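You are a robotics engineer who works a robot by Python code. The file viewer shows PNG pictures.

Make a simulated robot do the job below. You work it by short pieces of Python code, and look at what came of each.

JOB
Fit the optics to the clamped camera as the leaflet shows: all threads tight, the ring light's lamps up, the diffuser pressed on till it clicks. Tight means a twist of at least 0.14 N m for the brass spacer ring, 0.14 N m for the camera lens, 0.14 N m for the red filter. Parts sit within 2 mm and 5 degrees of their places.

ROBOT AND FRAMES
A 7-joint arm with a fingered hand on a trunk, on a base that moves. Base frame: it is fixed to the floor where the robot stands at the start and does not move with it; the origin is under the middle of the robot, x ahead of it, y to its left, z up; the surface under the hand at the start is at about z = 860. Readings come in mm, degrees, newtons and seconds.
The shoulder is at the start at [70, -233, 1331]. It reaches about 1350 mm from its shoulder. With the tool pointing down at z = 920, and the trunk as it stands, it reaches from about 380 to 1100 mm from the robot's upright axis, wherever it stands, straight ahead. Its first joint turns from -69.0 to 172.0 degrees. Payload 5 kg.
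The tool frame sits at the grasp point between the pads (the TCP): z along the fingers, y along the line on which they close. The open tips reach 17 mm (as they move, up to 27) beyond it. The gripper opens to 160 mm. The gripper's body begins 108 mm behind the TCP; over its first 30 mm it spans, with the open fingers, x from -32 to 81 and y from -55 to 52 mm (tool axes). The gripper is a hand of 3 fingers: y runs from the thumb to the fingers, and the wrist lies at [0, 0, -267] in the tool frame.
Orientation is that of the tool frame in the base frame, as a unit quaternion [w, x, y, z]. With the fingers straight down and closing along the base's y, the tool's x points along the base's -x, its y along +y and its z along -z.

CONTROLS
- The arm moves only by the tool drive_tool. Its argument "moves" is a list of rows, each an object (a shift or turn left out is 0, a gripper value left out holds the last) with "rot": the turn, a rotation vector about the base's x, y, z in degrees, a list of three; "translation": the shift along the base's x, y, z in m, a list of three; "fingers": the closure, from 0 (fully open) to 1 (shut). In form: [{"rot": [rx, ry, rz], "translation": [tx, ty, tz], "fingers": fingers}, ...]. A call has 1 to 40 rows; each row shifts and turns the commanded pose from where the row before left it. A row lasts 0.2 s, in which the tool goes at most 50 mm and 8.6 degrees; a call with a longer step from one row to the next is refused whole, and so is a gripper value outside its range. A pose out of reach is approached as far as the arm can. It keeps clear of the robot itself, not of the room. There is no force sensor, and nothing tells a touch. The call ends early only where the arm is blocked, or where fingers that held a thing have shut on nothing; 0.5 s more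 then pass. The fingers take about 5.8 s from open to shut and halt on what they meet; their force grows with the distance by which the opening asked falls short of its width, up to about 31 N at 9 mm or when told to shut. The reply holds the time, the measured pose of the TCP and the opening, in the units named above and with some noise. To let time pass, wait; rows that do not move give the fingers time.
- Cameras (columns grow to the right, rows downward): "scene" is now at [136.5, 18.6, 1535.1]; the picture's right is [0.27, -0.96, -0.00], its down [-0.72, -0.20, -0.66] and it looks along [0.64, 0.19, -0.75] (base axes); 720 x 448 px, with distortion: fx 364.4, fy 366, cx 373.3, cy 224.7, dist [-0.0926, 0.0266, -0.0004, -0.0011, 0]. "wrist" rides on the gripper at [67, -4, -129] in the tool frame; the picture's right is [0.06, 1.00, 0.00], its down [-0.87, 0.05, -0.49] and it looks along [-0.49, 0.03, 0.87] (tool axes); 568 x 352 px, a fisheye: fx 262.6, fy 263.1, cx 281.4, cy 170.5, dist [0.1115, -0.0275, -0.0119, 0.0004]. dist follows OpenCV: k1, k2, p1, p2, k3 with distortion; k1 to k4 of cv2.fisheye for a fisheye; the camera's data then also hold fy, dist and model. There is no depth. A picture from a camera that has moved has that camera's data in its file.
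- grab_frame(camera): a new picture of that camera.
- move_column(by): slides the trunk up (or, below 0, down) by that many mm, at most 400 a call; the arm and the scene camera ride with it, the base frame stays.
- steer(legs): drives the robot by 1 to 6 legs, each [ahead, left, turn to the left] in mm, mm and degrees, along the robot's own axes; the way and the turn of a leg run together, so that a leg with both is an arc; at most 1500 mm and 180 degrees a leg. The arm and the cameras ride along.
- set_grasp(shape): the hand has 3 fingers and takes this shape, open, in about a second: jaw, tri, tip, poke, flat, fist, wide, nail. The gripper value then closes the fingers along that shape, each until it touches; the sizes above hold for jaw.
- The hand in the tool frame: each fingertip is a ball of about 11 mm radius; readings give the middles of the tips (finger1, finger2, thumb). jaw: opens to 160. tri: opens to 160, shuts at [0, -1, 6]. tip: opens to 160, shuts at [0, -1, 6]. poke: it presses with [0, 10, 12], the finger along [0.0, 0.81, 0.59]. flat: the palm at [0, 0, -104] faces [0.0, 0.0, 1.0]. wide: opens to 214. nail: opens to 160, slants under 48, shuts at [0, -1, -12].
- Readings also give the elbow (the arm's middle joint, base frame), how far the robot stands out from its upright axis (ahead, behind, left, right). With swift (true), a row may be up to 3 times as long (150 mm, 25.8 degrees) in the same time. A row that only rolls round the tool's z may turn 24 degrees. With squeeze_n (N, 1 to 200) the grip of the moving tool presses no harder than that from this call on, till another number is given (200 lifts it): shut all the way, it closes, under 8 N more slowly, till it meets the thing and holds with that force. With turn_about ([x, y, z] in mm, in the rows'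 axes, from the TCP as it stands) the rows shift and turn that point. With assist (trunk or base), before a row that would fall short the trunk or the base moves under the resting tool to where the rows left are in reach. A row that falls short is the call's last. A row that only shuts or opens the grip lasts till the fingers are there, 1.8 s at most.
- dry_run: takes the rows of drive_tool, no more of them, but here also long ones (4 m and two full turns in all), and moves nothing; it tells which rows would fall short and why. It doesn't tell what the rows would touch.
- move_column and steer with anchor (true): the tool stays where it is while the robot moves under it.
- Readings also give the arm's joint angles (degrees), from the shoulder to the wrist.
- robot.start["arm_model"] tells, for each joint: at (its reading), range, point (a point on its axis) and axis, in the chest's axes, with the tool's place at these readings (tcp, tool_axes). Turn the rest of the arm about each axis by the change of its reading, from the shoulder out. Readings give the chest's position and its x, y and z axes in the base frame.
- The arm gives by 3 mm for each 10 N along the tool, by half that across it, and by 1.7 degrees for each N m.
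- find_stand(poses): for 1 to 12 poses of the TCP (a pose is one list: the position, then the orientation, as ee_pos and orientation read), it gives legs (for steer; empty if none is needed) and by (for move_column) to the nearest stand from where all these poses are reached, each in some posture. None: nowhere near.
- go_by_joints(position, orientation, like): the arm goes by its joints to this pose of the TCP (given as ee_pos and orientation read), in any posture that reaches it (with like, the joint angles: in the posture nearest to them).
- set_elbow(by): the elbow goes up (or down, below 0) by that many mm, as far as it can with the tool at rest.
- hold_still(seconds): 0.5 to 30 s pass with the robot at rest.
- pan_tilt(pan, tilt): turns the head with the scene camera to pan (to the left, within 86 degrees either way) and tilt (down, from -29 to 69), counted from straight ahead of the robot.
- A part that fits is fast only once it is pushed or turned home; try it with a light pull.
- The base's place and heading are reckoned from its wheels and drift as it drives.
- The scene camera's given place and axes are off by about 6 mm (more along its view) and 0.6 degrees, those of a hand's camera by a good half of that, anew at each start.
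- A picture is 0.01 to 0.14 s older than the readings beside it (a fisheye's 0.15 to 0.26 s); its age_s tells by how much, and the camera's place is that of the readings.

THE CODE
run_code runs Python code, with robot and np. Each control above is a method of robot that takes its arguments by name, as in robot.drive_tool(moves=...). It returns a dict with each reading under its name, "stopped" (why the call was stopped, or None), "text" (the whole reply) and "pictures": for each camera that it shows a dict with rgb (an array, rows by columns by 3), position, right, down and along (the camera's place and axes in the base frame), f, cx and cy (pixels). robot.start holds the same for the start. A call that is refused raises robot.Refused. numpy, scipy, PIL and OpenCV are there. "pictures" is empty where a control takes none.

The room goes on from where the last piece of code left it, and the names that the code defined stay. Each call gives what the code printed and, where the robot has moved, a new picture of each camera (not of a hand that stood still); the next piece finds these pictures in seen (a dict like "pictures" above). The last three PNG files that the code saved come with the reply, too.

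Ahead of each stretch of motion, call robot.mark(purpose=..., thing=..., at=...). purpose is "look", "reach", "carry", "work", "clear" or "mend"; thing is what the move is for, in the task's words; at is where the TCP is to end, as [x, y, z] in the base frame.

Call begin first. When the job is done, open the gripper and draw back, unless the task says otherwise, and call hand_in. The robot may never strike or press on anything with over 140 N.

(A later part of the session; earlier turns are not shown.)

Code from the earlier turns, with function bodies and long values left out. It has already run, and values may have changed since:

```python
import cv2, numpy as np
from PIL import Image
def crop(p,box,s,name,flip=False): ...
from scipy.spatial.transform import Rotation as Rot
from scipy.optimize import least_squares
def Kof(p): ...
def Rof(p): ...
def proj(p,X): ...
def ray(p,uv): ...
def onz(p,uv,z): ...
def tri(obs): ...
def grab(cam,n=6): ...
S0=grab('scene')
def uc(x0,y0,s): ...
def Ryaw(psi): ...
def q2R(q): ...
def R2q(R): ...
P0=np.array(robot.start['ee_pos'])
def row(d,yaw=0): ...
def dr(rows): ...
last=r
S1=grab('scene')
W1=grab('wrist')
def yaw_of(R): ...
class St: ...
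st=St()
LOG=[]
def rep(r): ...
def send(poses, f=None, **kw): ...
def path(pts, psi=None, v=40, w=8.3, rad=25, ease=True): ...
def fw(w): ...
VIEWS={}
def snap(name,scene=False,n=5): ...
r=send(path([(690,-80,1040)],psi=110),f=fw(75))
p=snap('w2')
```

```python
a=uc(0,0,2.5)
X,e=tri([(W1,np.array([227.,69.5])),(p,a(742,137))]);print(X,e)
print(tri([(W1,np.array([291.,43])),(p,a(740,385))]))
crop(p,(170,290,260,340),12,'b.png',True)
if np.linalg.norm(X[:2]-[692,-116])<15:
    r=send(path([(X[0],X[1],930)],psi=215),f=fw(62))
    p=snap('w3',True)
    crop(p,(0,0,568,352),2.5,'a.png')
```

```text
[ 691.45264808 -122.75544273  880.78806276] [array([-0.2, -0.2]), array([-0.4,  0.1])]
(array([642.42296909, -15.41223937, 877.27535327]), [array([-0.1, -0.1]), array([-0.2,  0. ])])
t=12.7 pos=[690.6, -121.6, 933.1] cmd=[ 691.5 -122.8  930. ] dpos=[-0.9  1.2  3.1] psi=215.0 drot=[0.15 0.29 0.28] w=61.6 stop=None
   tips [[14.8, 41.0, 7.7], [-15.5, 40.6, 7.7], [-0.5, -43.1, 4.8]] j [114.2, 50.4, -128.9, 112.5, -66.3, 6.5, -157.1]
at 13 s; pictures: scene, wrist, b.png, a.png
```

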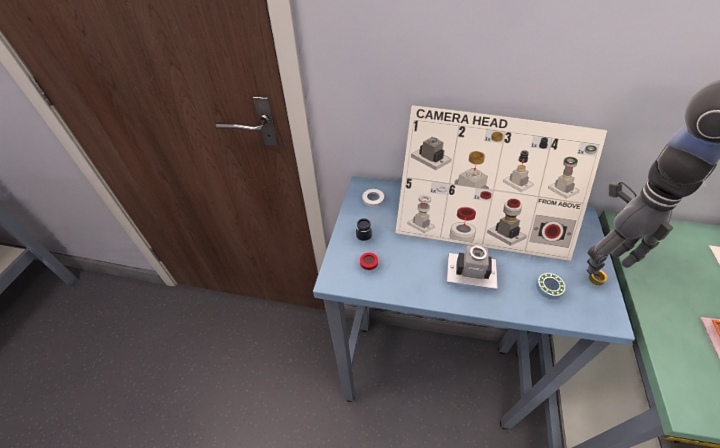

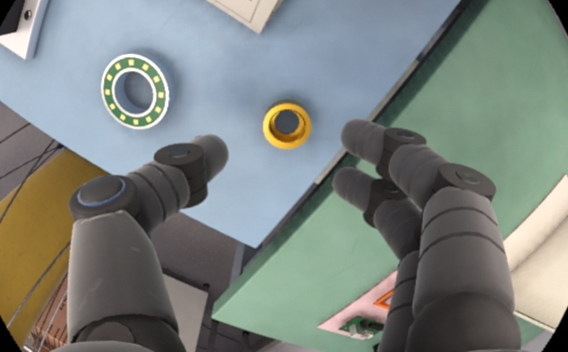

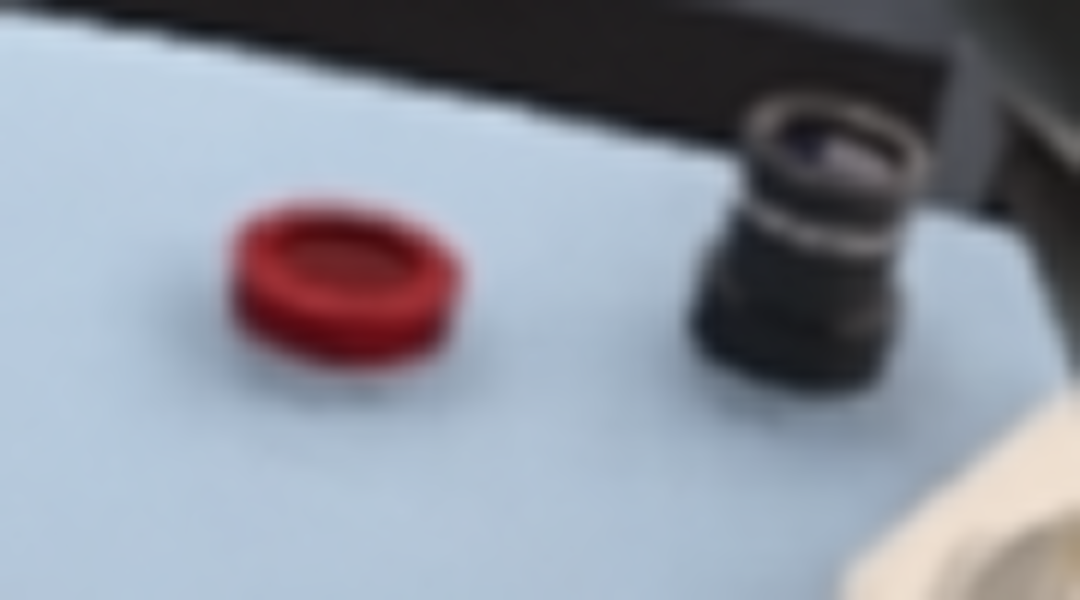

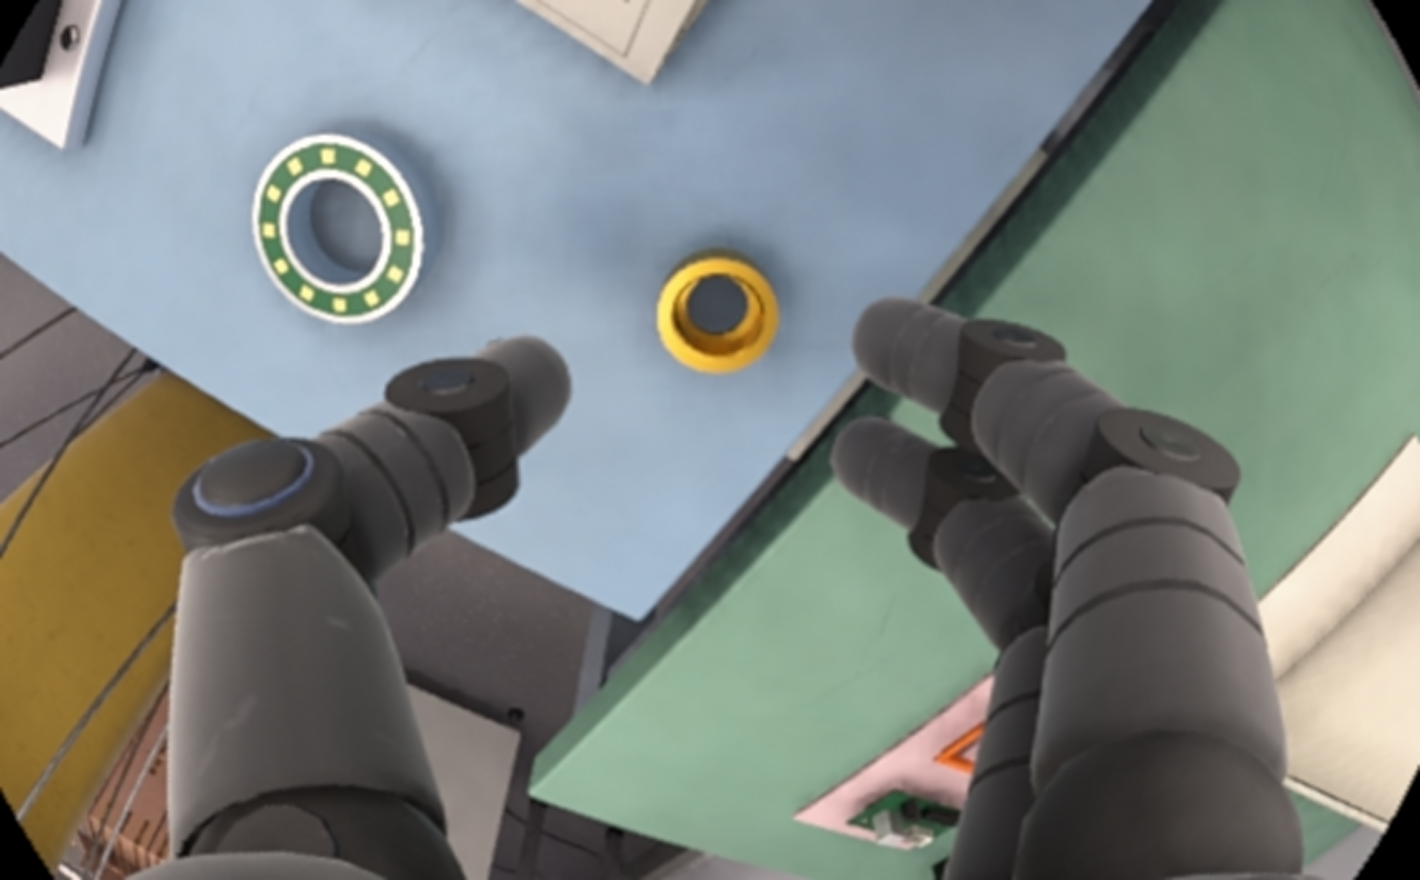

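```python
from scipy.ndimage import map_coordinates, gaussian_filter1d
print({k:v for k,v in VIEWS['w3'].items() if k not in('rgb','read')})
def tile(items,name):
    ims=[]
    for p,uv,h,s in items:
        x0=int(round(uv[0]))-h;y0=int(round(uv[1]))-h
        im=np.pad(p['rgb'],((100,100),(100,100),(0,0)))[y0+100:y0+100+2*h,x0+100:x0+100+2*h]
        ims.append(cv2.resize(im.astype(np.float32),None,fx=s,fy=s,interpolation=cv2.INTER_CUBIC))
    H=max(i.shape[0] for i in ims); ims=[np.pad(i,((0,H-i.shape[0]),(0,0),(0,0))) for i in ims]
    Image.fromarray(np.clip(np.hstack(ims),0,255).astype(np.uint8)).save(name)
V=VIEWS
tile([(V['w3'],(287,124),35,10),(V['w3'],(138,92),44,8)],'a.png')
tile([(V['w1'],(259,91),10,20),(V['w2'],(245,86),10,20),(V['w3'],(260,32),10,20)],'b.png')
tile([(V['w1'],(362,27),10,20),(V['w2'],(285,227),10,20),(V['w3'],(26,58),10,20),(V['w2'],(419,56),10,20),(V['w3'],(256,247),10,20)],'c.png')
```

```text
{'position': array([ 743.2,  -78.5, 1061.2]), 'right': array([ 0.6262, -0.7797, -0.0027]), 'down': array([-0.6769, -0.5454,  0.4942]), 'along': array([-0.3867, -0.3077, -0.8694]), 'f': 262.6, 'cx': 281.4, 'cy': 170.5, 'fy': 263.1, 'dist': array([ 0.1115, -0.0275, -0.0119,  0.0004]), 'model': 'fisheye', 'age_s': 0.187, 'cmd': (array([ 691.45264808, -122.75544273,  930.        ]), np.float64(215.0))}
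at 13 s; pictures: a.png, b.png, c.png
```

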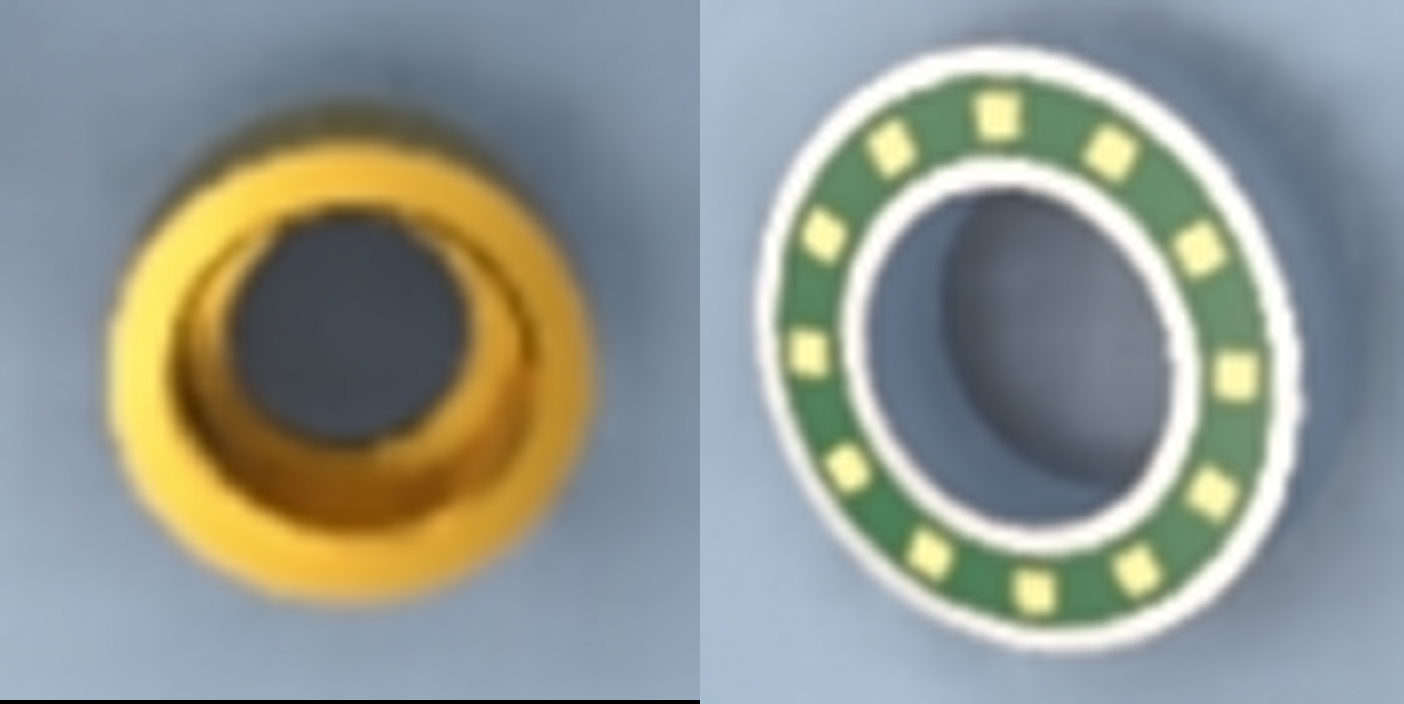

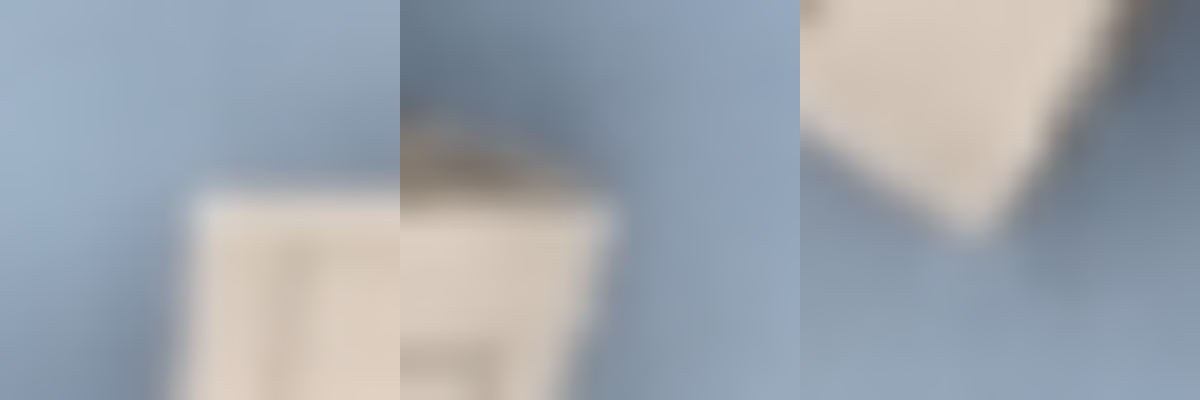

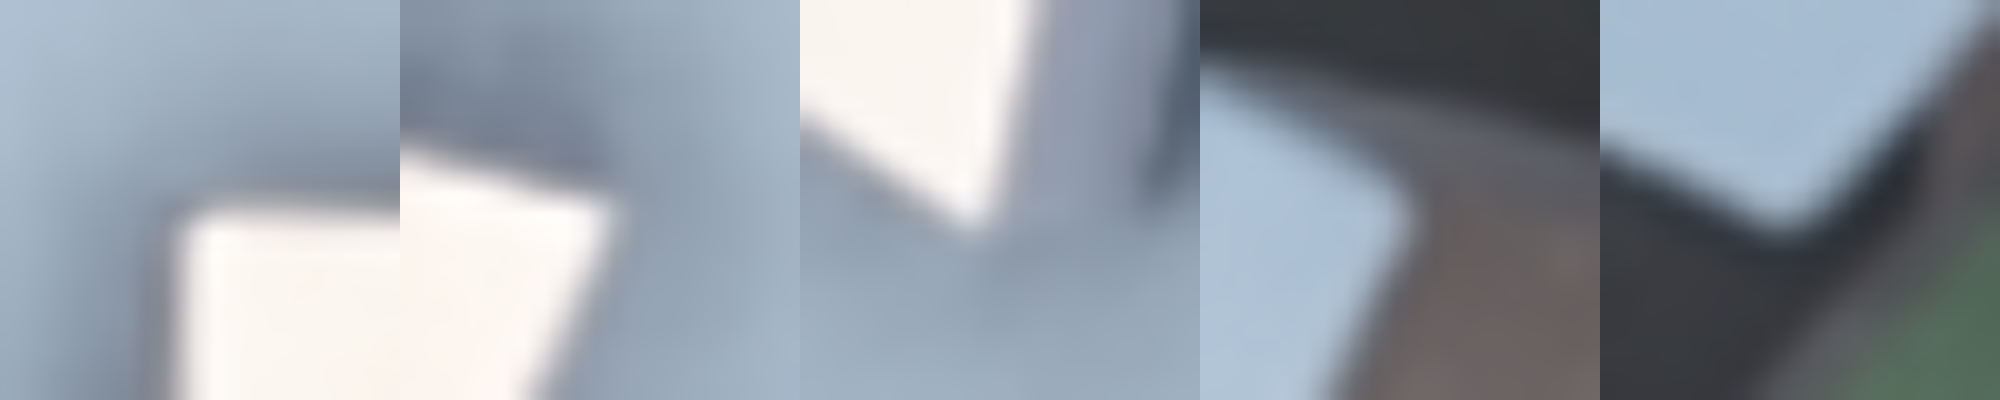

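```python
CAL={'fisheye':np.zeros(6),'radial':np.zeros(6)}; DV={}
def cor(p,d=None,dv=None):
    d=CAL[p['model']] if d is None else d
    if dv is not None: d=d+dv
    R=Rof(p); q=dict(p); q['position']=np.array(p['position'])+R.T@d[3:]
    R2=(R.T@Rot.from_rotvec(d[:3],degrees=True).as_matrix()).T
    q['right'],q['down'],q['along']=R2; return q
def cv(n): return cor(V[n],dv=DV.get(n))
def circ(C,r,a): a=np.radians(a); return np.c_[C[0]+r*np.cos(a),C[1]+r*np.sin(a),np.full(len(a),C[2])]
def edges(p,C,r,ch,sign,rng=2.5,arc=None,n=48,thr=4):
    # sign=+1: channel rises outward. arc: list of (a0,a1) degrees counted from the side facing the camera
    im=p['rgb'].astype(float)@np.array(ch,float)
    a0=np.degrees(np.arctan2(p['position'][1]-C[1],p['position'][0]-C[0]))
    A=np.arange(n)*360/n if arc is None else np.concatenate([np.arange(x,y+.01,360/n) for x,y in arc])
    A=A+a0
    u=proj(p,circ(C,r,A)); t=proj(p,circ(C,r,A+1))-u; o=proj(p,circ(C,r+.5,A))-u
    N=np.c_[t[:,1],-t[:,0]];N/=np.linalg.norm(N,axis=1,keepdims=True);N*=np.sign((N*o).sum(1))[:,None]
    s=np.arange(-rng-1,rng+1.01,.1);out=[]
    for ui,ni in zip(u,N):
        q=ui+s[:,None]*ni
        if q[:,0].min()<0 or q[:,1].min()<0 or q[:,0].max()>im.shape[1]-1 or q[:,1].max()>im.shape[0]-1: continue
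        g=sign*gaussian_filter1d(map_coordinates(im,[q[:,1],q[:,0]],order=1),5,order=1,mode='nearest')[10:-10]*10
        k=g.argmax()
        if 0<k<len(g)-1 and g[k]>thr: out.append(ui+s[k+10]*ni)
    return np.array(out).reshape(-1,2)
def fitc(p,E,z,r=None):
    X=onz(p,E,z)[:,:2]; c=X.mean(0)
    if r is None:
        s=least_squares(lambda x:np.linalg.norm(X-x[:2],axis=1)-x[2],np.r_[c,np.linalg.norm(X-c,axis=1).mean()],loss='soft_l1',f_scale=.2); return np.r_[s.x[:2],z],s.x[2],np.median(abs(s.fun))
    s=least_squares(lambda x:np.linalg.norm(X-x[:2],axis=1)-r,c,loss='soft_l1',f_scale=.2); return np.r_[s.x,z],r,np.median(abs(s.fun))
def find(p,C,r,ch,sign,rng=4,arc=None,fixr=False,**k):
    C=np.array(C,float)
    for g in (rng,2,1.5):
        E=edges(p,C,r,ch,sign,g,arc,**k); C,r,e=fitc(p,E,C[2],r if fixr else None)
    return E,C,r,e
CIR={};COB=[];PT={};POB=[]
def addc(name,view,ch,sign,C=None,r=None,**k):
    if C is None: C,r=CIR[name][:3],CIR[name][3]
    E,C,r,e=find(cv(view),C,r,ch,sign,**k); print(name,view,len(E),C.round(2),round(r,2),round(e,2))
    CIR.setdefault(name,np.r_[C,r]); COB[:]=[o for o in COB if o[:2]!=(name,view)]+[(name,view,E)]
def addp(name,obs):
    POB[:]=[o for o in POB if not(o[0]==name and o[1] in obs)]+[(name,v,np.array(u,float)) for v,u in obs.items()]
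    PT[name]=tri([(cv(v),u) for n,v,u in POB if n==name])[0]
TIPOB=[]
def bundle(show=True):
    cn=list(CIR);pn=list(PT);vn=sorted({o[1] for o in COB+POB})
    x0=np.concatenate([CAL['fisheye'],CAL['radial']]+[CIR[k] for k in cn]+[PT[k] for k in pn]+[DV.get(v,np.zeros(6)) for v in vn])
    def un(x):
        i=12;c={k:x[i+4*j:i+4*j+4] for j,k in enumerate(cn)};i+=4*len(cn)
        P={k:x[i+3*j:i+3*j+3] for j,k in enumerate(pn)};i+=3*len(pn)
        return {'fisheye':x[:6],'radial':x[6:12]},c,P,{k:x[i+6*j:i+6*j+6] for j,k in enumerate(vn)}
    loc=[ray(V[v],E)@Rof(V[v]).T for n,v,E in COB]
    def f(x):
        cal,c,P,dv=un(x); cams={v:cor(V[v],cal[V[v]['model']],dv[v]) for v in vn}
        out=[x[:6]/np.r_[[.35]*3,[3]*3],x[6:12]/np.r_[[.6]*3,6,6,9]]+[dv[v]/np.r_[[.04]*3,[.25]*3] for v in vn]
        for (n,v,E),l in zip(COB,loc):
            q=cams[v];d=l@np.array([q['right'],q['down'],q['along']]);t=(c[n][2]-q['position'][2])/d[:,2]
            X=q['position']+d*t[:,None]; out.append((np.linalg.norm(X[:,:2]-c[n][:2],axis=1)-c[n][3])/t*q['f']/.5)
        for n,v,u in POB: out.append((proj(cams[v],P[n])[0]-u)/.4)
        return np.concatenate(out)
    s=least_squares(f,x0,loss='soft_l1',f_scale=1.5); cal,c,P,dv=un(s.x); CAL.update(cal);CIR.update(c);PT.update(P);DV.update(dv)
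    sd=un(np.sqrt(np.diag(np.linalg.pinv(s.jac.T@s.jac))))
    if show:
        print('rms',s.fun.std())
        for k in CAL: print(k,CAL[k].round(2),sd[0][k].round(2))
        for k in cn: print(k,CIR[k].round(2),sd[1][k].round(2))
        for k in pn: print(k,PT[k].round(2),sd[2][k].round(2))
        for k in vn: print(k,DV[k].round(2))
YEL=(.7,.3,-.6);RED=(1,0,0);GR=(1/3,)*3
for v in ('w1','w2','w3'):
    addc('spacer',v,YEL,-1,(691.4,-122.7,880.8),18)
    addc('ringin',v,RED,1,(642.4,-15.4,877.3),16.3,rng=2.5)
    addc('ringout',v,RED,-1,(642.4,-15.4,877.3),30,rng=2.5)
def tp(uv,h,s,X,Y): return np.array([uv[0]-h+(X+.5)/s-.5,uv[1]-h+(Y+.5)/s-.5])
addp('leaf_r',{'w1':tp((259,91),10,20,188,188),'w2':tp((245,86),10,20,222,200),'w3':tp((260,32),10,20,182,248)})
addp('pl_nr',{'w1':tp((362,27),10,20,180,207),'w2':tp((285,227),10,20,222,203),'w3':tp((26,58),10,20,188,243)})
addp('tab_nr',{'w2':tp((419,56),10,20,225,190),'w3':tp((256,247),10,20,188,243)})
bundle()
```

```text
spacer w1 48 [ 691.36 -123.03  880.8 ] 17.64 0.15
ringin w1 48 [642.46 -15.32 877.3 ] 15.72 0.16
ringout w1 48 [642.66 -15.27 877.3 ] 30.01 0.16
spacer w2 48 [ 691.04 -122.69  880.8 ] 17.56 0.1
ringin w2 48 [641.69 -13.97 877.3 ] 16.13 0.13
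ringout w2 48 [641.62 -13.85 877.3 ] 29.91 0.13
spacer w3 48 [ 693.77 -122.32  880.8 ] 17.55 0.07
ringin w3 48 [643.62 -14.34 877.3 ] 16.6 0.07
ringout w3 48 [643.67 -14.34 877.3 ] 29.44 0.09
rms 0.4903087358585925
fisheye [ 0.24  0.42 -0.14 -2.28  1.22  0.77] [0.12 0.18 0.31 0.66 1.65 2.7 ]
radial [0. 0. 0. 0. 0. 0.] [0.6 0.6 0.6 6.  6.  9. ]
spacer [ 691.74 -122.52  878.35   17.73] [0.39 0.29 3.22 0.08]
ringin [642.16 -14.67 877.69  16.26] [0.54 0.53 3.21 0.07]
ringout [641.97 -14.46 877.14  29.54] [0.54 0.53 3.21 0.1 ]
leaf_r [729.57 -66.5  863.43] [0.39 0.49 3.97]
pl_nr [602.8  101.28 872.55] [1.27 1.18 3.37]
tab_nr [ 556.74 -190.    857.2 ] [1.63 1.18 3.75]
w1 [-0.01  0.03  0.01  0.17  0.05  0.01]
w2 [ 0.04 -0.01 -0.01 -0.07 -0.26 -0.  ]
w3 [-0.02 -0.02 -0.   -0.1   0.2  -0.  ]
at 13 s; pictures: none, as the robot has not moved
```

```python
def toolT(p):
    r=p['read'];return np.array(r['ee_pos']),q2R(r['orientation']).as_matrix()
# nominal camera in tool frame
ts=[];Rs=[]
for v in ('w1','w2','w3'):
    t,R=toolT(V[v]); ts.append(R.T@(V[v]['position']-t)); Rs.append(Rof(V[v])@R)
print(np.round(ts,2)); print(np.round(Rs,4))
def tipfit(p,C,a0,a1,rad=11):
    im=p['rgb'].astype(float)@np.array([.2,.3,.5]); d=C-p['position'];al=np.arcsin(rad/np.linalg.norm(d)); d/=np.linalg.norm(d)
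    for rng in (6,3,2):
        e1=Rof(p)[0]-d*(Rof(p)[0]@d);e1/=np.linalg.norm(e1);e2=np.cross(d,e1);E=[]
        for a in np.radians(np.arange(a0,a1,4)):
            w=np.cos(a)*e1+np.sin(a)*e2; s=al+np.arange(-rng-1,rng+1.01,.1)/263
            q=proj(p,p['position']+100*(np.cos(s)[:,None]*d+np.sin(s)[:,None]*w))
            g=gaussian_filter1d(map_coordinates(im,[q[:,1],q[:,0]],order=1),5,order=1,mode='nearest')[10:-10]*10
            k=g.argmax()
            if g[k]>8 and 0<k<len(g)-1:E.append(q[k+10])
        Rr=ray(p,E)
        s=least_squares(lambda x:263*(np.arccos(Rr@((d+x[0]*e1+x[1]*e2)/np.linalg.norm(d+x[0]*e1+x[1]*e2)))-x[2]),[0,0,al],loss='soft_l1',f_scale=.3)
        d=d+s.x[0]*e1+s.x[1]*e2;d/=np.linalg.norm(d);al=s.x[2]
    return d,al,np.array(E),np.median(abs(s.fun))
ims=[]
for v in ('w1','w2','w3'):
    t,R=toolT(V[v]);p=cv(v);im=cv2.resize(p['rgb'].astype(np.float32),None,fx=4,fy=4,interpolation=cv2.INTER_CUBIC)
    for i,arc in enumerate([(150,300),(150,300),(-110,30)]):
        if v=='w1': arc=[(170,310),(170,250),(-120,10)][i]
        if v!='w1' and i==1: arc=(140,280)
        tip=np.array(p['read']['fingertips'][i]);C=t+R@tip
        d,al,E,e=tipfit(p,C.copy(),*arc); dt=R.T@d;ct=R.T@(p['position']-t);k=(tip[2]-ct[2])/dt[2]
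        print(v,i,tip,(ct+k*dt).round(1),'rad',round(k*np.sin(al),2),len(E),round(e,2))
        for u in E: cv2.circle(im,tuple(((u+.5)*4).astype(int)),1,(255,0,0),-1)
    ims.append(im[400:850,400:2000])
print(ct)
Image.fromarray(np.clip(np.vstack(ims),0,255).astype(np.uint8)).save('a.png')
```

```text
[[  67.64   -5.51 -129.68]
 [  65.39   -3.96 -129.02]
 [  67.5    -5.45 -128.25]]
[[[ 6.300e-02  9.980e-01 -8.000e-04]
  [-8.692e-01  5.450e-02 -4.915e-01]
  [-4.905e-01  3.170e-02  8.709e-01]]

 [[ 6.310e-02  9.980e-01  4.000e-04]
  [-8.692e-01  5.520e-02 -4.913e-01]
  [-4.903e-01  3.070e-02  8.710e-01]]

 [[ 6.100e-02  9.981e-01 -2.500e-03]
  [-8.689e-01  5.180e-02 -4.922e-01]
  [-4.912e-01  3.220e-02  8.705e-01]]]
w1 0 [14.7 89.   6.3] [16.  90.3  6.3] rad 9.77 35 0.09
w1 1 [-15.4  90.5   5.6] [-14.6  89.9   5.6] rad 9.56 20 0.05
w1 2 [ -0.2 -91.7   5. ] [  0.2 -93.1   5. ] rad 10.29 33 0.18
w2 0 [14.7 48.   6.5] [13.6 48.2  6.5] rad 10.03 38 0.1
w2 1 [-15.   48.3   5.6] [-16.4  48.1   5.6] rad 9.89 35 0.08
w2 2 [ -0.1 -50.4   4.8] [ -2.9 -55.    4.8] rad 15.83 27 0.62
w3 0 [14.8 41.   7.7] [14.8 40.   7.7] rad 9.72 38 0.15
w3 1 [-15.5  40.6   7.7] [ 445.4 -537.9    7.7] rad -642.34 6 0.2
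w3 2 [ -0.5 -43.1   4.8] [ -0.2 -43.8   4.8] rad 10.91 35 0.11
[  65.74224744   -7.73408223 -128.27811495]
at 13 s; pictures: a.png
```

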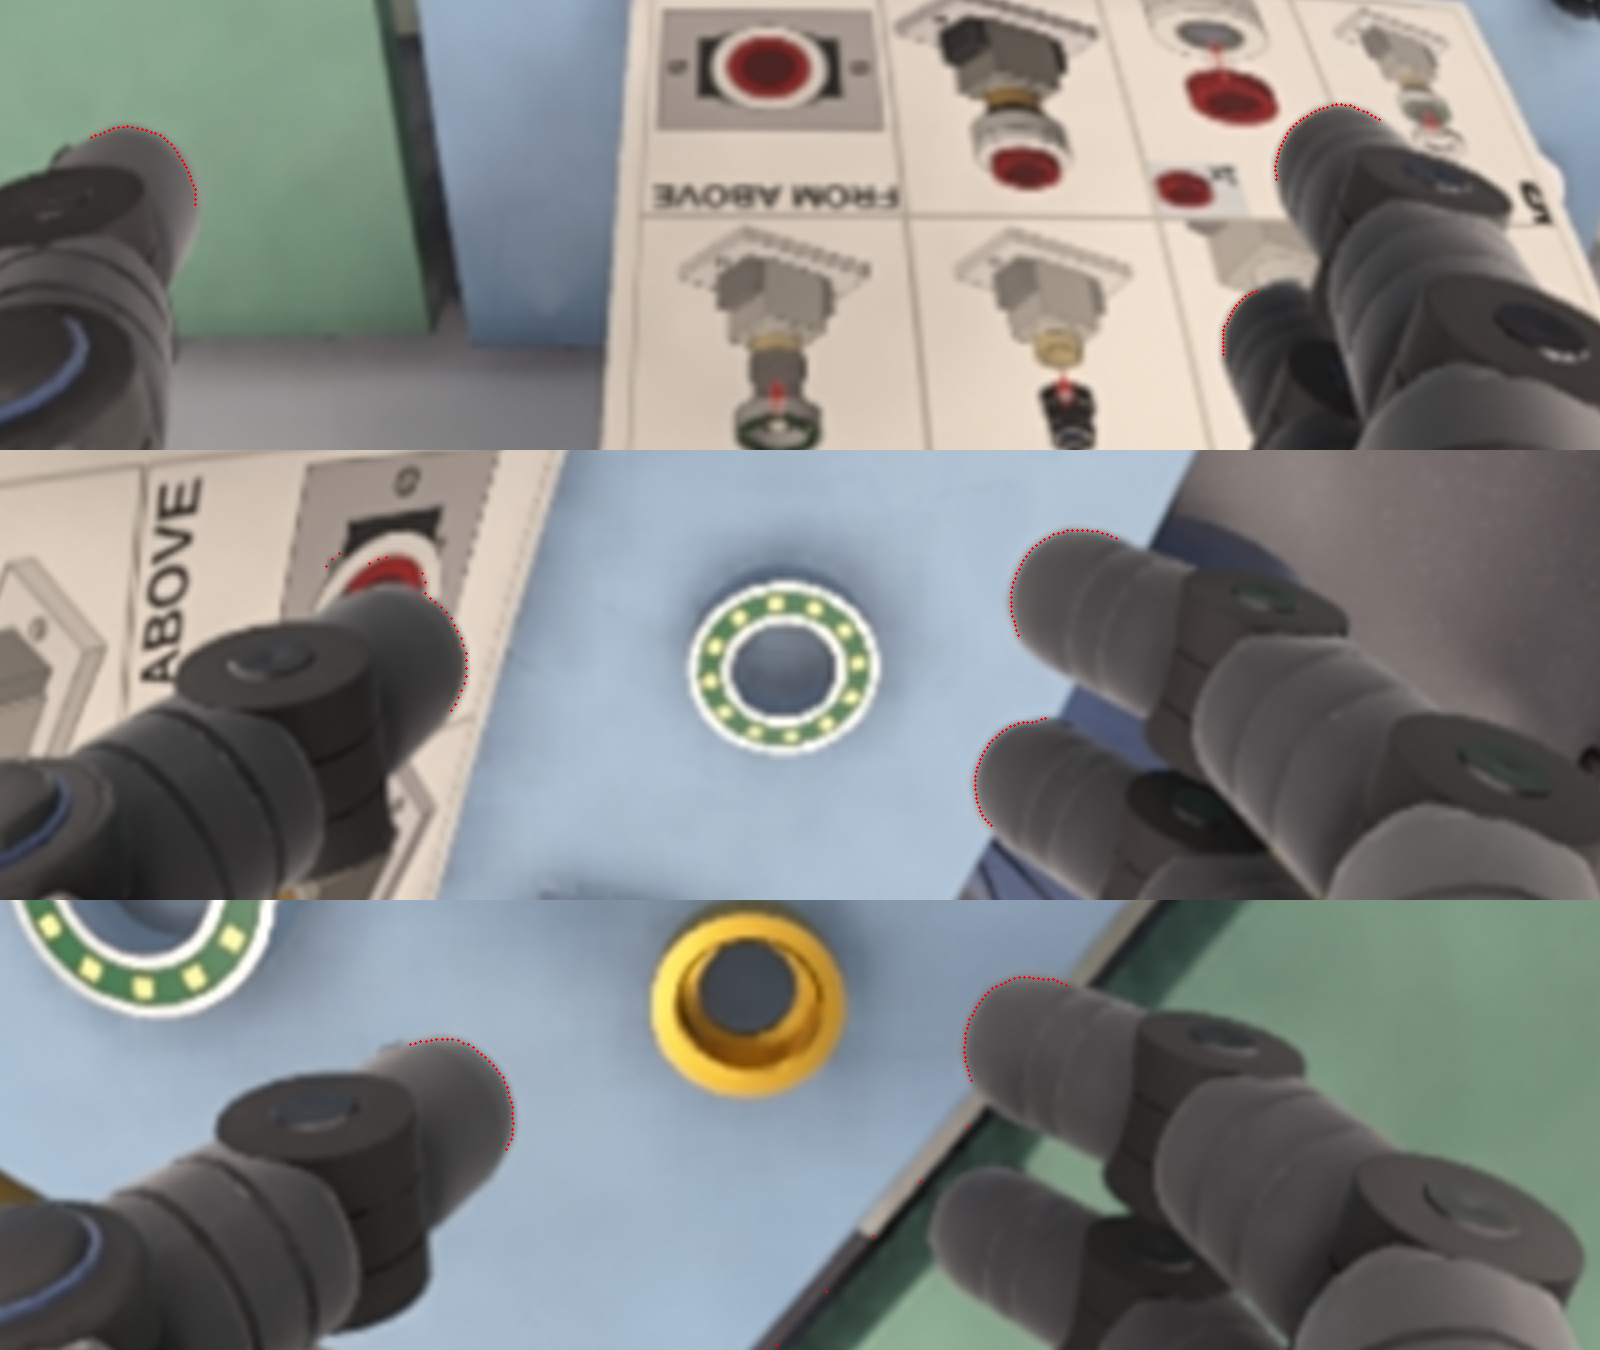

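```python
u,_,vv=np.linalg.svd(np.mean(Rs,0));RCT=u@vv;TCT=np.array([67,-4.3,-129.])
def toolT(p):
    R=Rof(p).T@RCT; return np.array(p['position'])-R@TCT,R
def true(p=None,show=True):
    if p is None: p=robot.grab_frame(camera='wrist')['pictures']['wrist']; cp,cpsi=st.p,st.psi
    else: cp,cpsi=p['cmd']
    t,R=toolT(p); e=(Rot.from_matrix(R)*Ryaw(cpsi).inv()).as_rotvec(degrees=True)
    if show: print('  true',t.round(2),'d',(t-cp).round(2),'drot',e.round(3))
    return t,e
for v in ('w2','w3'): true(V[v])
true()
tile([(V['w2'],(250,255),40,10),(V['w1_s'],(473,266),32,12)],'a.png')
tile([(V['w1_s'],(598,276),16,20),(V['w1_s'],(552,286),20,16)],'b.png')
tile([(V['w1_s'],(373,197),16,16),(V['w1_s'],(364,229),16,16),(V['w1_s'],(369,261),16,16)],'c.png')
p=cv('w3');C=CIR['spacer']
for h in (10,12,14,16,18,20): print(h,(proj(p,circ(C[:3]-[0,0,h],17.7,np.array([40.])))[0]-np.array([287-35,124-35])+.5)*10)
```

```text
true [ 687.87  -77.71 1041.1 ] d [-2.13  2.29  1.1 ] drot [ 0.355 -0.184 -0.007]
  true [ 690.34 -120.5   932.4 ] d [-1.11  2.26  2.4 ] drot [0.059 0.26  0.195]
  true [ 690.34 -120.5   932.4 ] d [-1.11  2.26  2.4 ] drot [0.059 0.26  0.195]
10 [344.87450075 111.49712023]
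12 [344.38984779 104.97123314]
14 [343.91400724  98.56774383]
16 [343.44674481  92.28329451]
18 [342.98783429  86.11464722]
20 [342.53705723  80.05867857]
at 13 s; pictures: a.png, b.png, c.png
```

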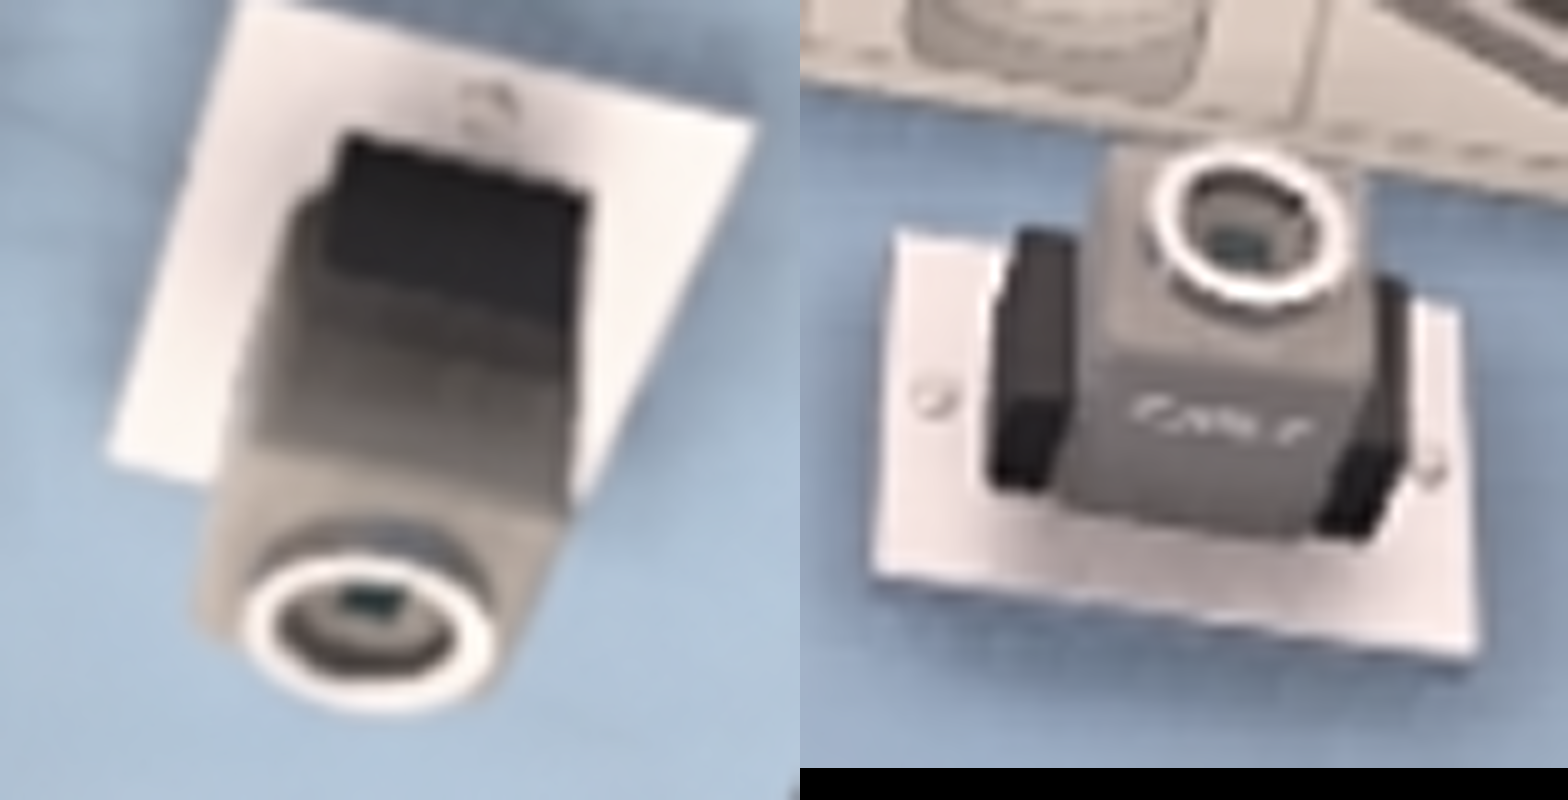

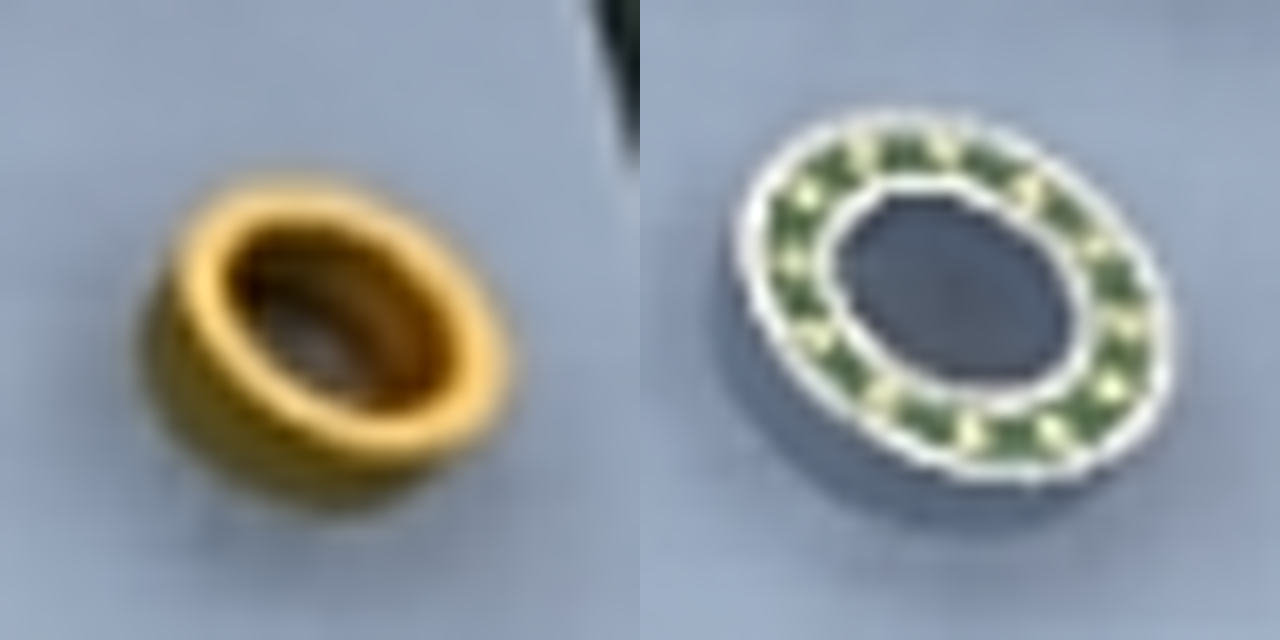

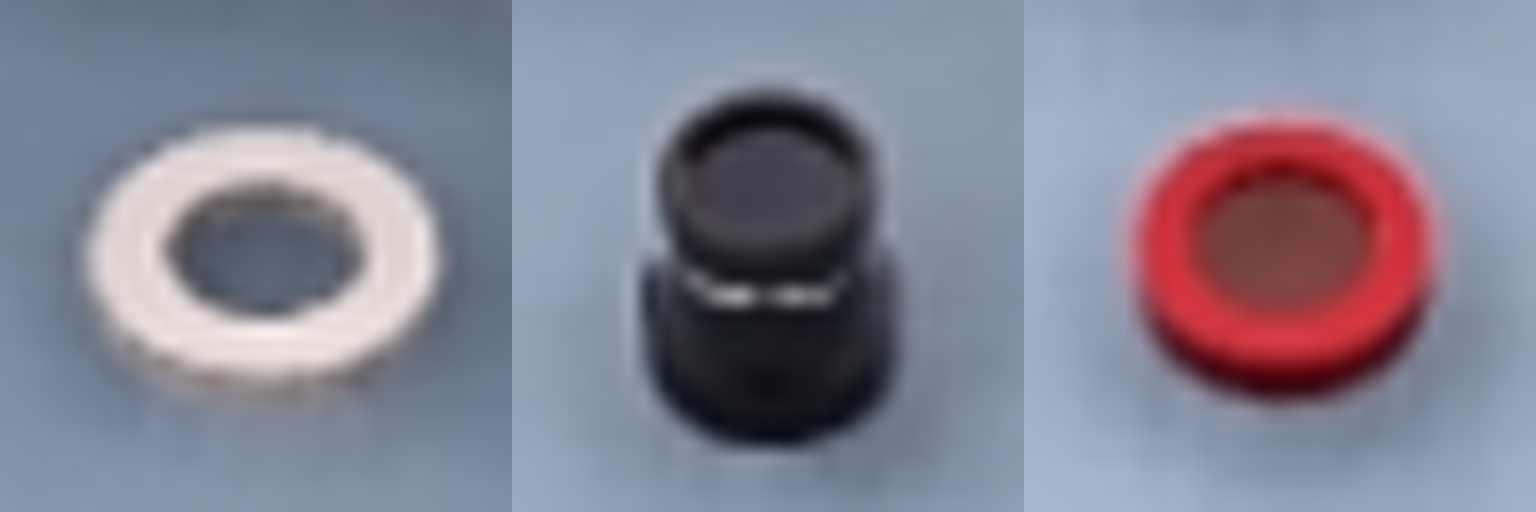

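```python
def off(): 
    t,e=true(show=False); return t-st.p
def tcp_for(C,psi,ct): # TCP xy that puts tool point ct over C
    return np.array(C[:2])-(Ryaw(psi).apply([ct[0],ct[1],0]))[:2]
o=off()
g=np.r_[tcp_for(CIR['spacer'],215,(0,1.5)),879.5]
robot.mark(purpose='reach',thing='brass spacer ring',at=list(map(float,g)))
r=send(path([g-o],v=18),f=fw(48))
p=snap('w4');true(p)
addc('spacer','w4',YEL,-1)
crop(p,(180,80,400,230),6,'a.png')
```

```text
t=14.0 pos=[689.9, -124.2, 879.6] cmd=[ 692.  -123.5  877.1] dpos=[-2.1 -0.7  2.5] psi=215.0 drot=[0.12 0.4  0.17] w=48.8 stop=None
   tips [[14.6, 34.0, 6.0], [-15.2, 33.3, 6.0], [-0.4, -35.7, 4.6]] j [107.6, 50.9, -126.8, 110.8, -65.0, 2.4, -158.4]
  true [ 688.23 -121.97  878.49] d [-3.76  1.57  1.39] drot [0.112 0.405 0.077]
spacer w4 48 [ 690.88 -121.97  878.35] 17.33 0.06
at 14 s; pictures: scene, wrist, a.png
```

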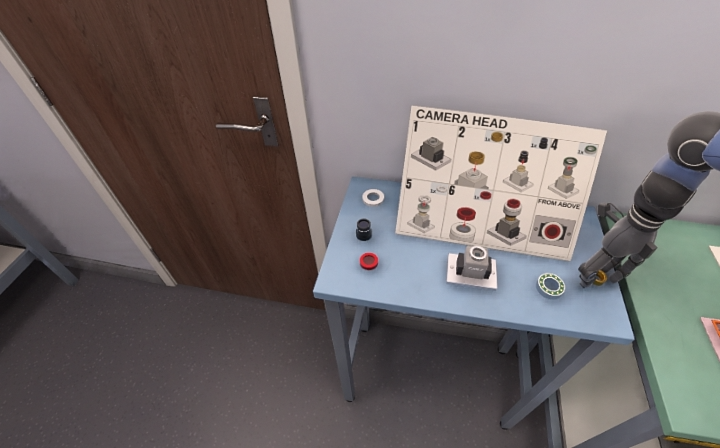

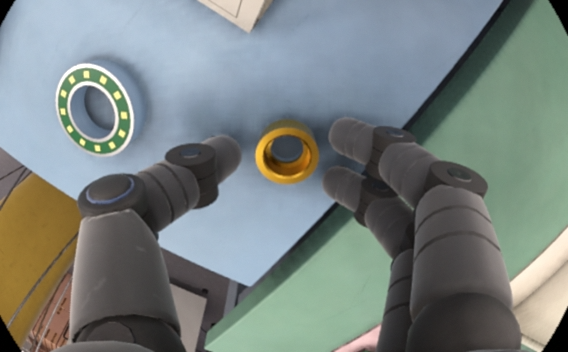

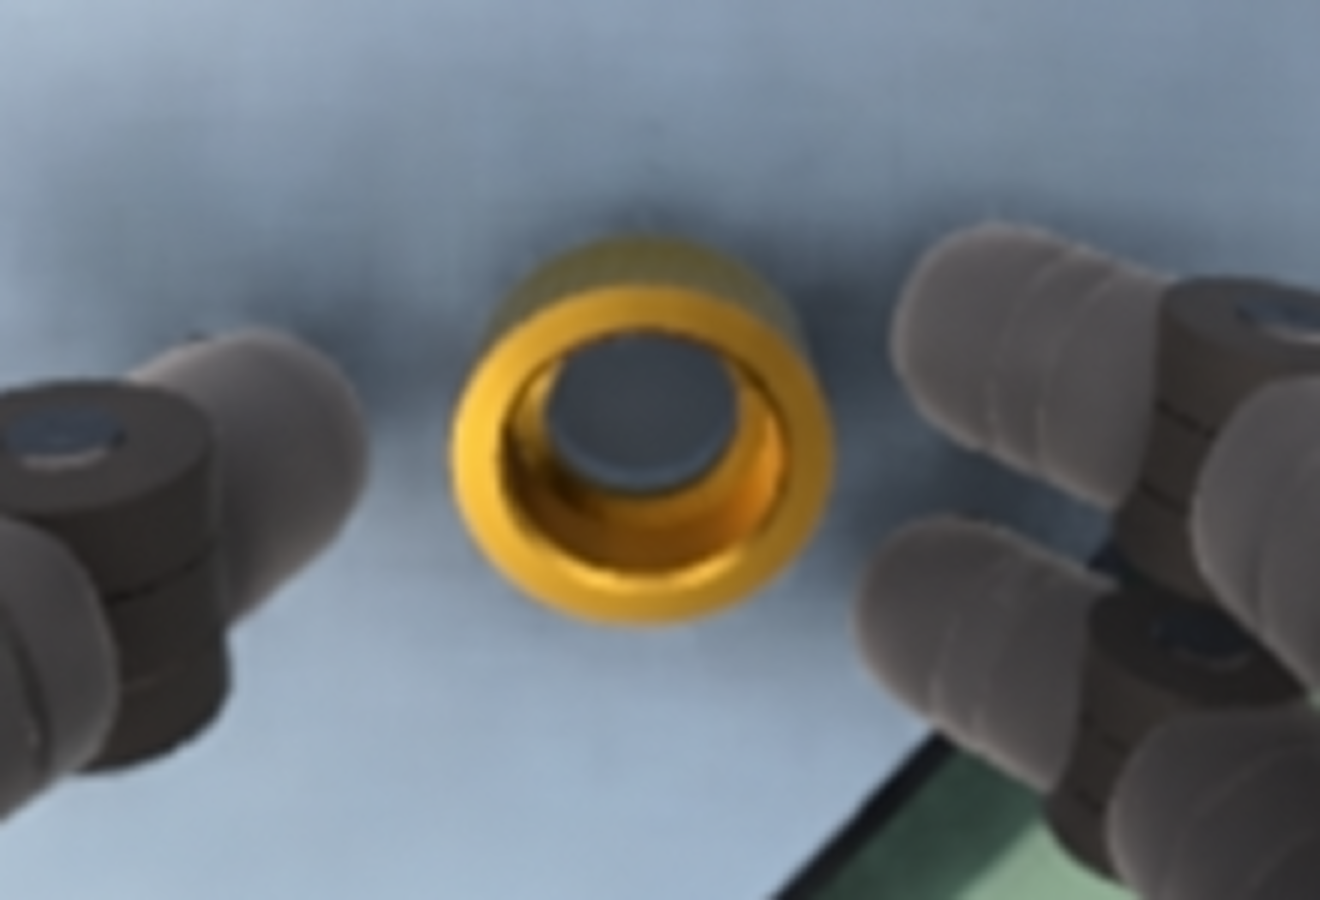

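```python
addc('ringin','w4',RED,1);addc('ringout','w4',RED,-1)
for v in ('w2','w3','w4'): addc('spacerin',v,(.5,.5,0),1,CIR['spacer'][:3],13,rng=2.5)
bundle()
t,R=toolT(cv('w4'));t,R=toolT(V['w4'])
for k in ('spacer','spacerin'):
    E=[o[2] for o in COB if o[:2]==(k,'w4')][0]
    C,rr,e=fitc(cor(V['w4']),E,CIR[k][2]);print(k,(R.T@(C-t)).round(2),rr)
```

```text
ringin w4 48 [643.04 -16.3  877.69] 16.19 0.06
ringout w4 47 [642.67 -15.95 877.14] 28.54 0.06
spacerin w2 48 [ 692.6  -122.84  878.35] 13.29 0.31
spacerin w3 47 [ 692.67 -122.39  878.35] 13.29 0.29
spacerin w4 40 [ 691.49 -121.29  878.35] 12.81 0.23
rms 0.7602655931434885
fisheye [ 0.17  0.17 -0.19 -0.53  0.57  0.38] [0.1  0.18 0.32 0.67 1.62 2.64]
radial [-0.  0.  0.  0.  0.  0.] [0.6 0.6 0.6 6.  6.  9. ]
spacer [ 691.66 -123.21  876.73   17.79] [0.42 0.52 3.41 0.1 ]
ringin [641.89 -14.57 875.76  16.56] [0.62 0.52 3.34 0.09]
ringout [641.67 -14.34 875.36  29.61] [0.61 0.52 3.33 0.14]
spacerin [ 692.12 -123.23  875.54   13.38] [0.42 0.53 3.42 0.09]
leaf_r [729.72 -66.97 862.17] [0.4  0.53 4.07]
pl_nr [602.82 101.62 871.59] [1.32 1.14 3.41]
tab_nr [ 556.53 -190.29  856.38] [1.67 1.37 3.85]
w1 [-0.    0.04  0.02  0.25  0.05 -0.09]
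w2 [ 0.05 -0.02 -0.   -0.16 -0.44  0.1 ]
w3 [-0.04 -0.03  0.05 -0.55  0.26  1.26]
w4 [-0.    0.01 -0.13  0.33  0.03 -1.74]
spacer [2.   2.69 1.74] 17.566213211972656
spacerin [2.34 2.55 2.93] 13.096613888395423
at 14 s; pictures: none, as the robot has not moved
```

```python
print(st.last['pictures'].keys())
for q in (seen['wrist'],V['w4']): print(q['position'],q['right'],q['age_s'],toolT(q)[0].round(2))
a1=robot.grab_frame(camera='wrist')['pictures']['wrist'];a2=robot.grab_frame(camera='wrist')['pictures']['wrist']
print(np.abs(a1['rgb'].astype(float)-a2['rgb']).mean(),a1['position'],a2['position'])
for i in range(3):
    r=robot.hold_still(seconds=0.5);rep(r);true()
p=grab('wrist',2); print(np.abs(p['rgb']-V['w4']['rgb']).mean())
print(cv2.phaseCorrelate(p['rgb'][40:180,40:160,1].astype(np.float64),V['w4']['rgb'][40:180,40:160,1].astype(np.float64)))
```

```text
dict_keys([])
[ 741.5  -80.2 1007.2] [ 0.6246 -0.7809 -0.005 ] 0.191 [ 688.23 -121.97  878.49]
[ 741.5  -80.2 1007.2] [ 0.6246 -0.7809 -0.005 ] 0.191 [ 688.23 -121.97  878.49]
15.800131041933419 [ 741.5  -80.2 1007.2] [ 741.5  -80.2 1007.2]
t=14.5 pos=[690.1, -123.9, 880.0] cmd=[ 692.  -123.5  877.1] dpos=[-1.9 -0.4  2.9] psi=215.0 drot=[0.15 0.29 0.17] w=48.8 stop=None
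   tips [[14.6, 34.0, 6.0], [-15.2, 33.3, 6.0], [-0.4, -35.7, 4.6]] j [107.6, 50.9, -126.8, 110.8, -65.0, 2.3, -158.4]
  true [ 688.5  -121.82  878.8 ] d [-3.49  1.73  1.7 ] drot [0.137 0.329 0.078]
t=15.0 pos=[690.2, -124.0, 880.0] cmd=[ 692.  -123.5  877.1] dpos=[-1.8 -0.5  2.9] psi=215.0 drot=[0.15 0.29 0.17] w=48.8 stop=None
   tips [[14.6, 34.0, 6.0], [-15.2, 33.3, 6.0], [-0.4, -35.7, 4.6]] j [107.6, 50.9, -126.8, 110.8, -65.0, 2.3, -158.4]
  true [ 688.52 -121.81  878.89] d [-3.47  1.74  1.79] drot [0.139 0.32  0.072]
t=15.5 pos=[690.2, -124.0, 880.0] cmd=[ 692.  -123.5  877.1] dpos=[-1.8 -0.5  2.9] psi=215.0 drot=[0.15 0.29 0.17] w=48.8 stop=None
   tips [[14.6, 34.0, 6.0], [-15.2, 33.3, 6.0], [-0.4, -35.7, 4.6]] j [107.6, 50.9, -126.8, 110.8, -65.0, 2.3, -158.4]
  true [ 688.51 -121.81  878.89] d [-3.48  1.74  1.79] drot [0.138 0.321 0.072]
8.002343
((1.7710939293501653, -0.5116766101558312), 1.05918781683938)
at 15 s; pictures: scene, wrist
```

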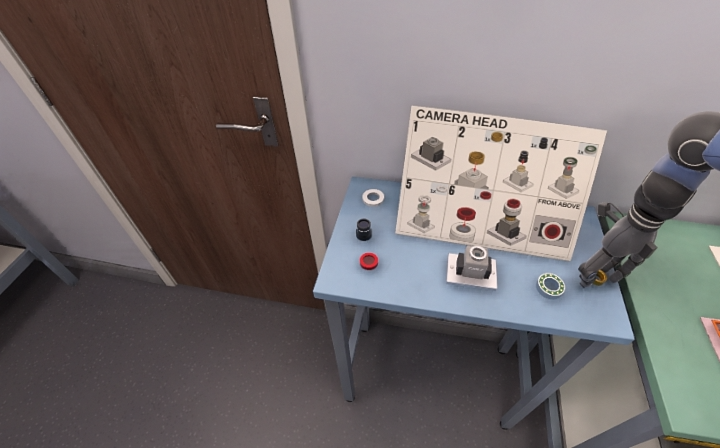

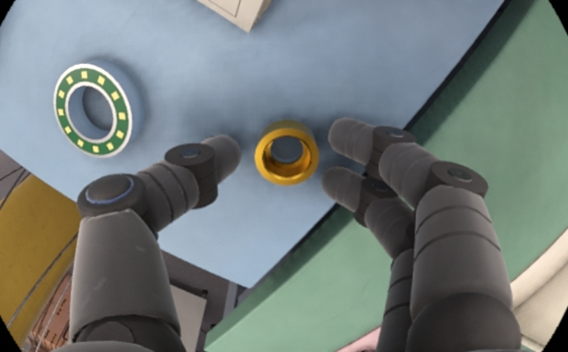

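```python
p=snap('w4')
addc('spacer','w4',YEL,-1);addc('ringin','w4',RED,1);addc('ringout','w4',RED,-1)
COB[:]=[o for o in COB if o[0]!='spacerin'];CIR.pop('spacerin')
bundle()
t,R=toolT(V['w4'])
E=[o[2] for o in COB if o[:2]==('spacer','w4')][0]
C,rr,e=fitc(cor(V['w4']),E,CIR['spacer'][2]);print((R.T@(C-t)).round(2),rr)
print([robot.grab_frame(camera='wrist')['pictures']['wrist']['rgb'].mean().round(1) for i in range(8)])
```

```text
spacer w4 48 [ 691.25 -123.58  876.73] 18.08 0.06
ringin w4 48 [640.68 -13.08 875.76] 17.02 0.06
ringout w4 48 [640.35 -12.8  875.36] 29.94 0.07
rms 0.5671267446205056
fisheye [ 0.19  0.21 -0.17 -0.93  0.83  0.56] [0.1  0.17 0.31 0.55 1.59 2.66]
radial [ 0. -0. -0. -0.  0.  0.] [0.6 0.6 0.6 6.  6.  9. ]
spacer [ 691.62 -122.8   878.5    17.68] [0.4  0.3  3.13 0.07]
ringin [642.08 -14.72 877.25  16.47] [0.52 0.51 3.12 0.06]
ringout [641.84 -14.5  876.84  29.44] [0.52 0.51 3.12 0.08]
leaf_r [729.54 -66.91 863.76] [0.39 0.47 3.85]
pl_nr [603.04 101.16 872.8 ] [1.23 1.12 3.28]
tab_nr [ 557.12 -189.72  857.97] [1.54 1.14 3.58]
w1 [-0.    0.04  0.01  0.22  0.03 -0.04]
w2 [ 0.04 -0.01 -0.01 -0.13 -0.3   0.02]
w3 [-0.04 -0.03  0.05 -0.57  0.5   0.48]
w4 [ 0.01  0.   -0.06  0.31 -0.1  -0.41]
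[1.75 2.28 0.38] 17.61800376094112
[np.float64(125.9), np.float64(120.6), np.float64(129.5), np.float64(126.7), np.float64(127.9), np.float64(126.9), np.float64(126.7), np.float64(118.6)]
at 15 s; pictures: none, as the robot has not moved
```

```python
d=Ryaw(215).apply([1.75,0.7,0])+[0,0,0.3]
r=send([(st.p+d,215,1.0),(st.p+d,215,1.0)],squeeze_n=12)
p=snap('w5');true(p)
def intool(p,zt,r,ch,sign,c0=(0,1.5),**k):
    # fit a circle square to the tool axis, at tool depth zt
    t,R=toolT(p);q=cor(p);F=np.diag([1.,-1,-1]);M=F@R.T
    q2=dict(q);q2['position']=M@(q['position']-t)
    for a in('right','down','along'):q2[a]=M@q[a]
    E,C,rr,e=find(q2,(c0[0],-c0[1],-zt),r,ch,sign,**k)
    print('  in tool',(F@C).round(2),'r',round(rr,2),len(E),round(e,2));return F@C,rr,E
def tipc(r):
    T=np.array(r['fingertips']);rad=np.array([10,10,11.])
    s=least_squares(lambda x:np.linalg.norm(T[:,:2]-x[:2],axis=1)-rad-x[2],[0,0,20]);print('  tips centre',s.x.round(2));return s.x
intool(p,0.6,17.65,YEL,-1);tipc(r)
crop(p,(180,80,400,230),6,'a.png')
```

```text
t=16.3 pos=[691.6, -121.9, 879.2] cmd=[ 693.8 -123.1  877.4] dpos=[-2.2  1.2  1.8] psi=215.0 drot=[0.15 0.29 0.17] w=35.3 stop=None
   tips [[15.6, 26.6, 5.6], [-14.9, 27.1, 5.4], [-0.4, -28.8, 4.3]] j [107.6, 50.7, -126.7, 110.6, -65.0, 2.4, -158.4]
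  true [ 691.14 -121.22  880.67] d [-2.69  1.9   3.27] drot [0.14  0.299 0.172]
  in tool [0.04 2.52 0.6 ] r 17.63 48 0.08
  tips centre [-0.06  1.65 19.46]
at 16 s; pictures: scene, wrist, a.png
```

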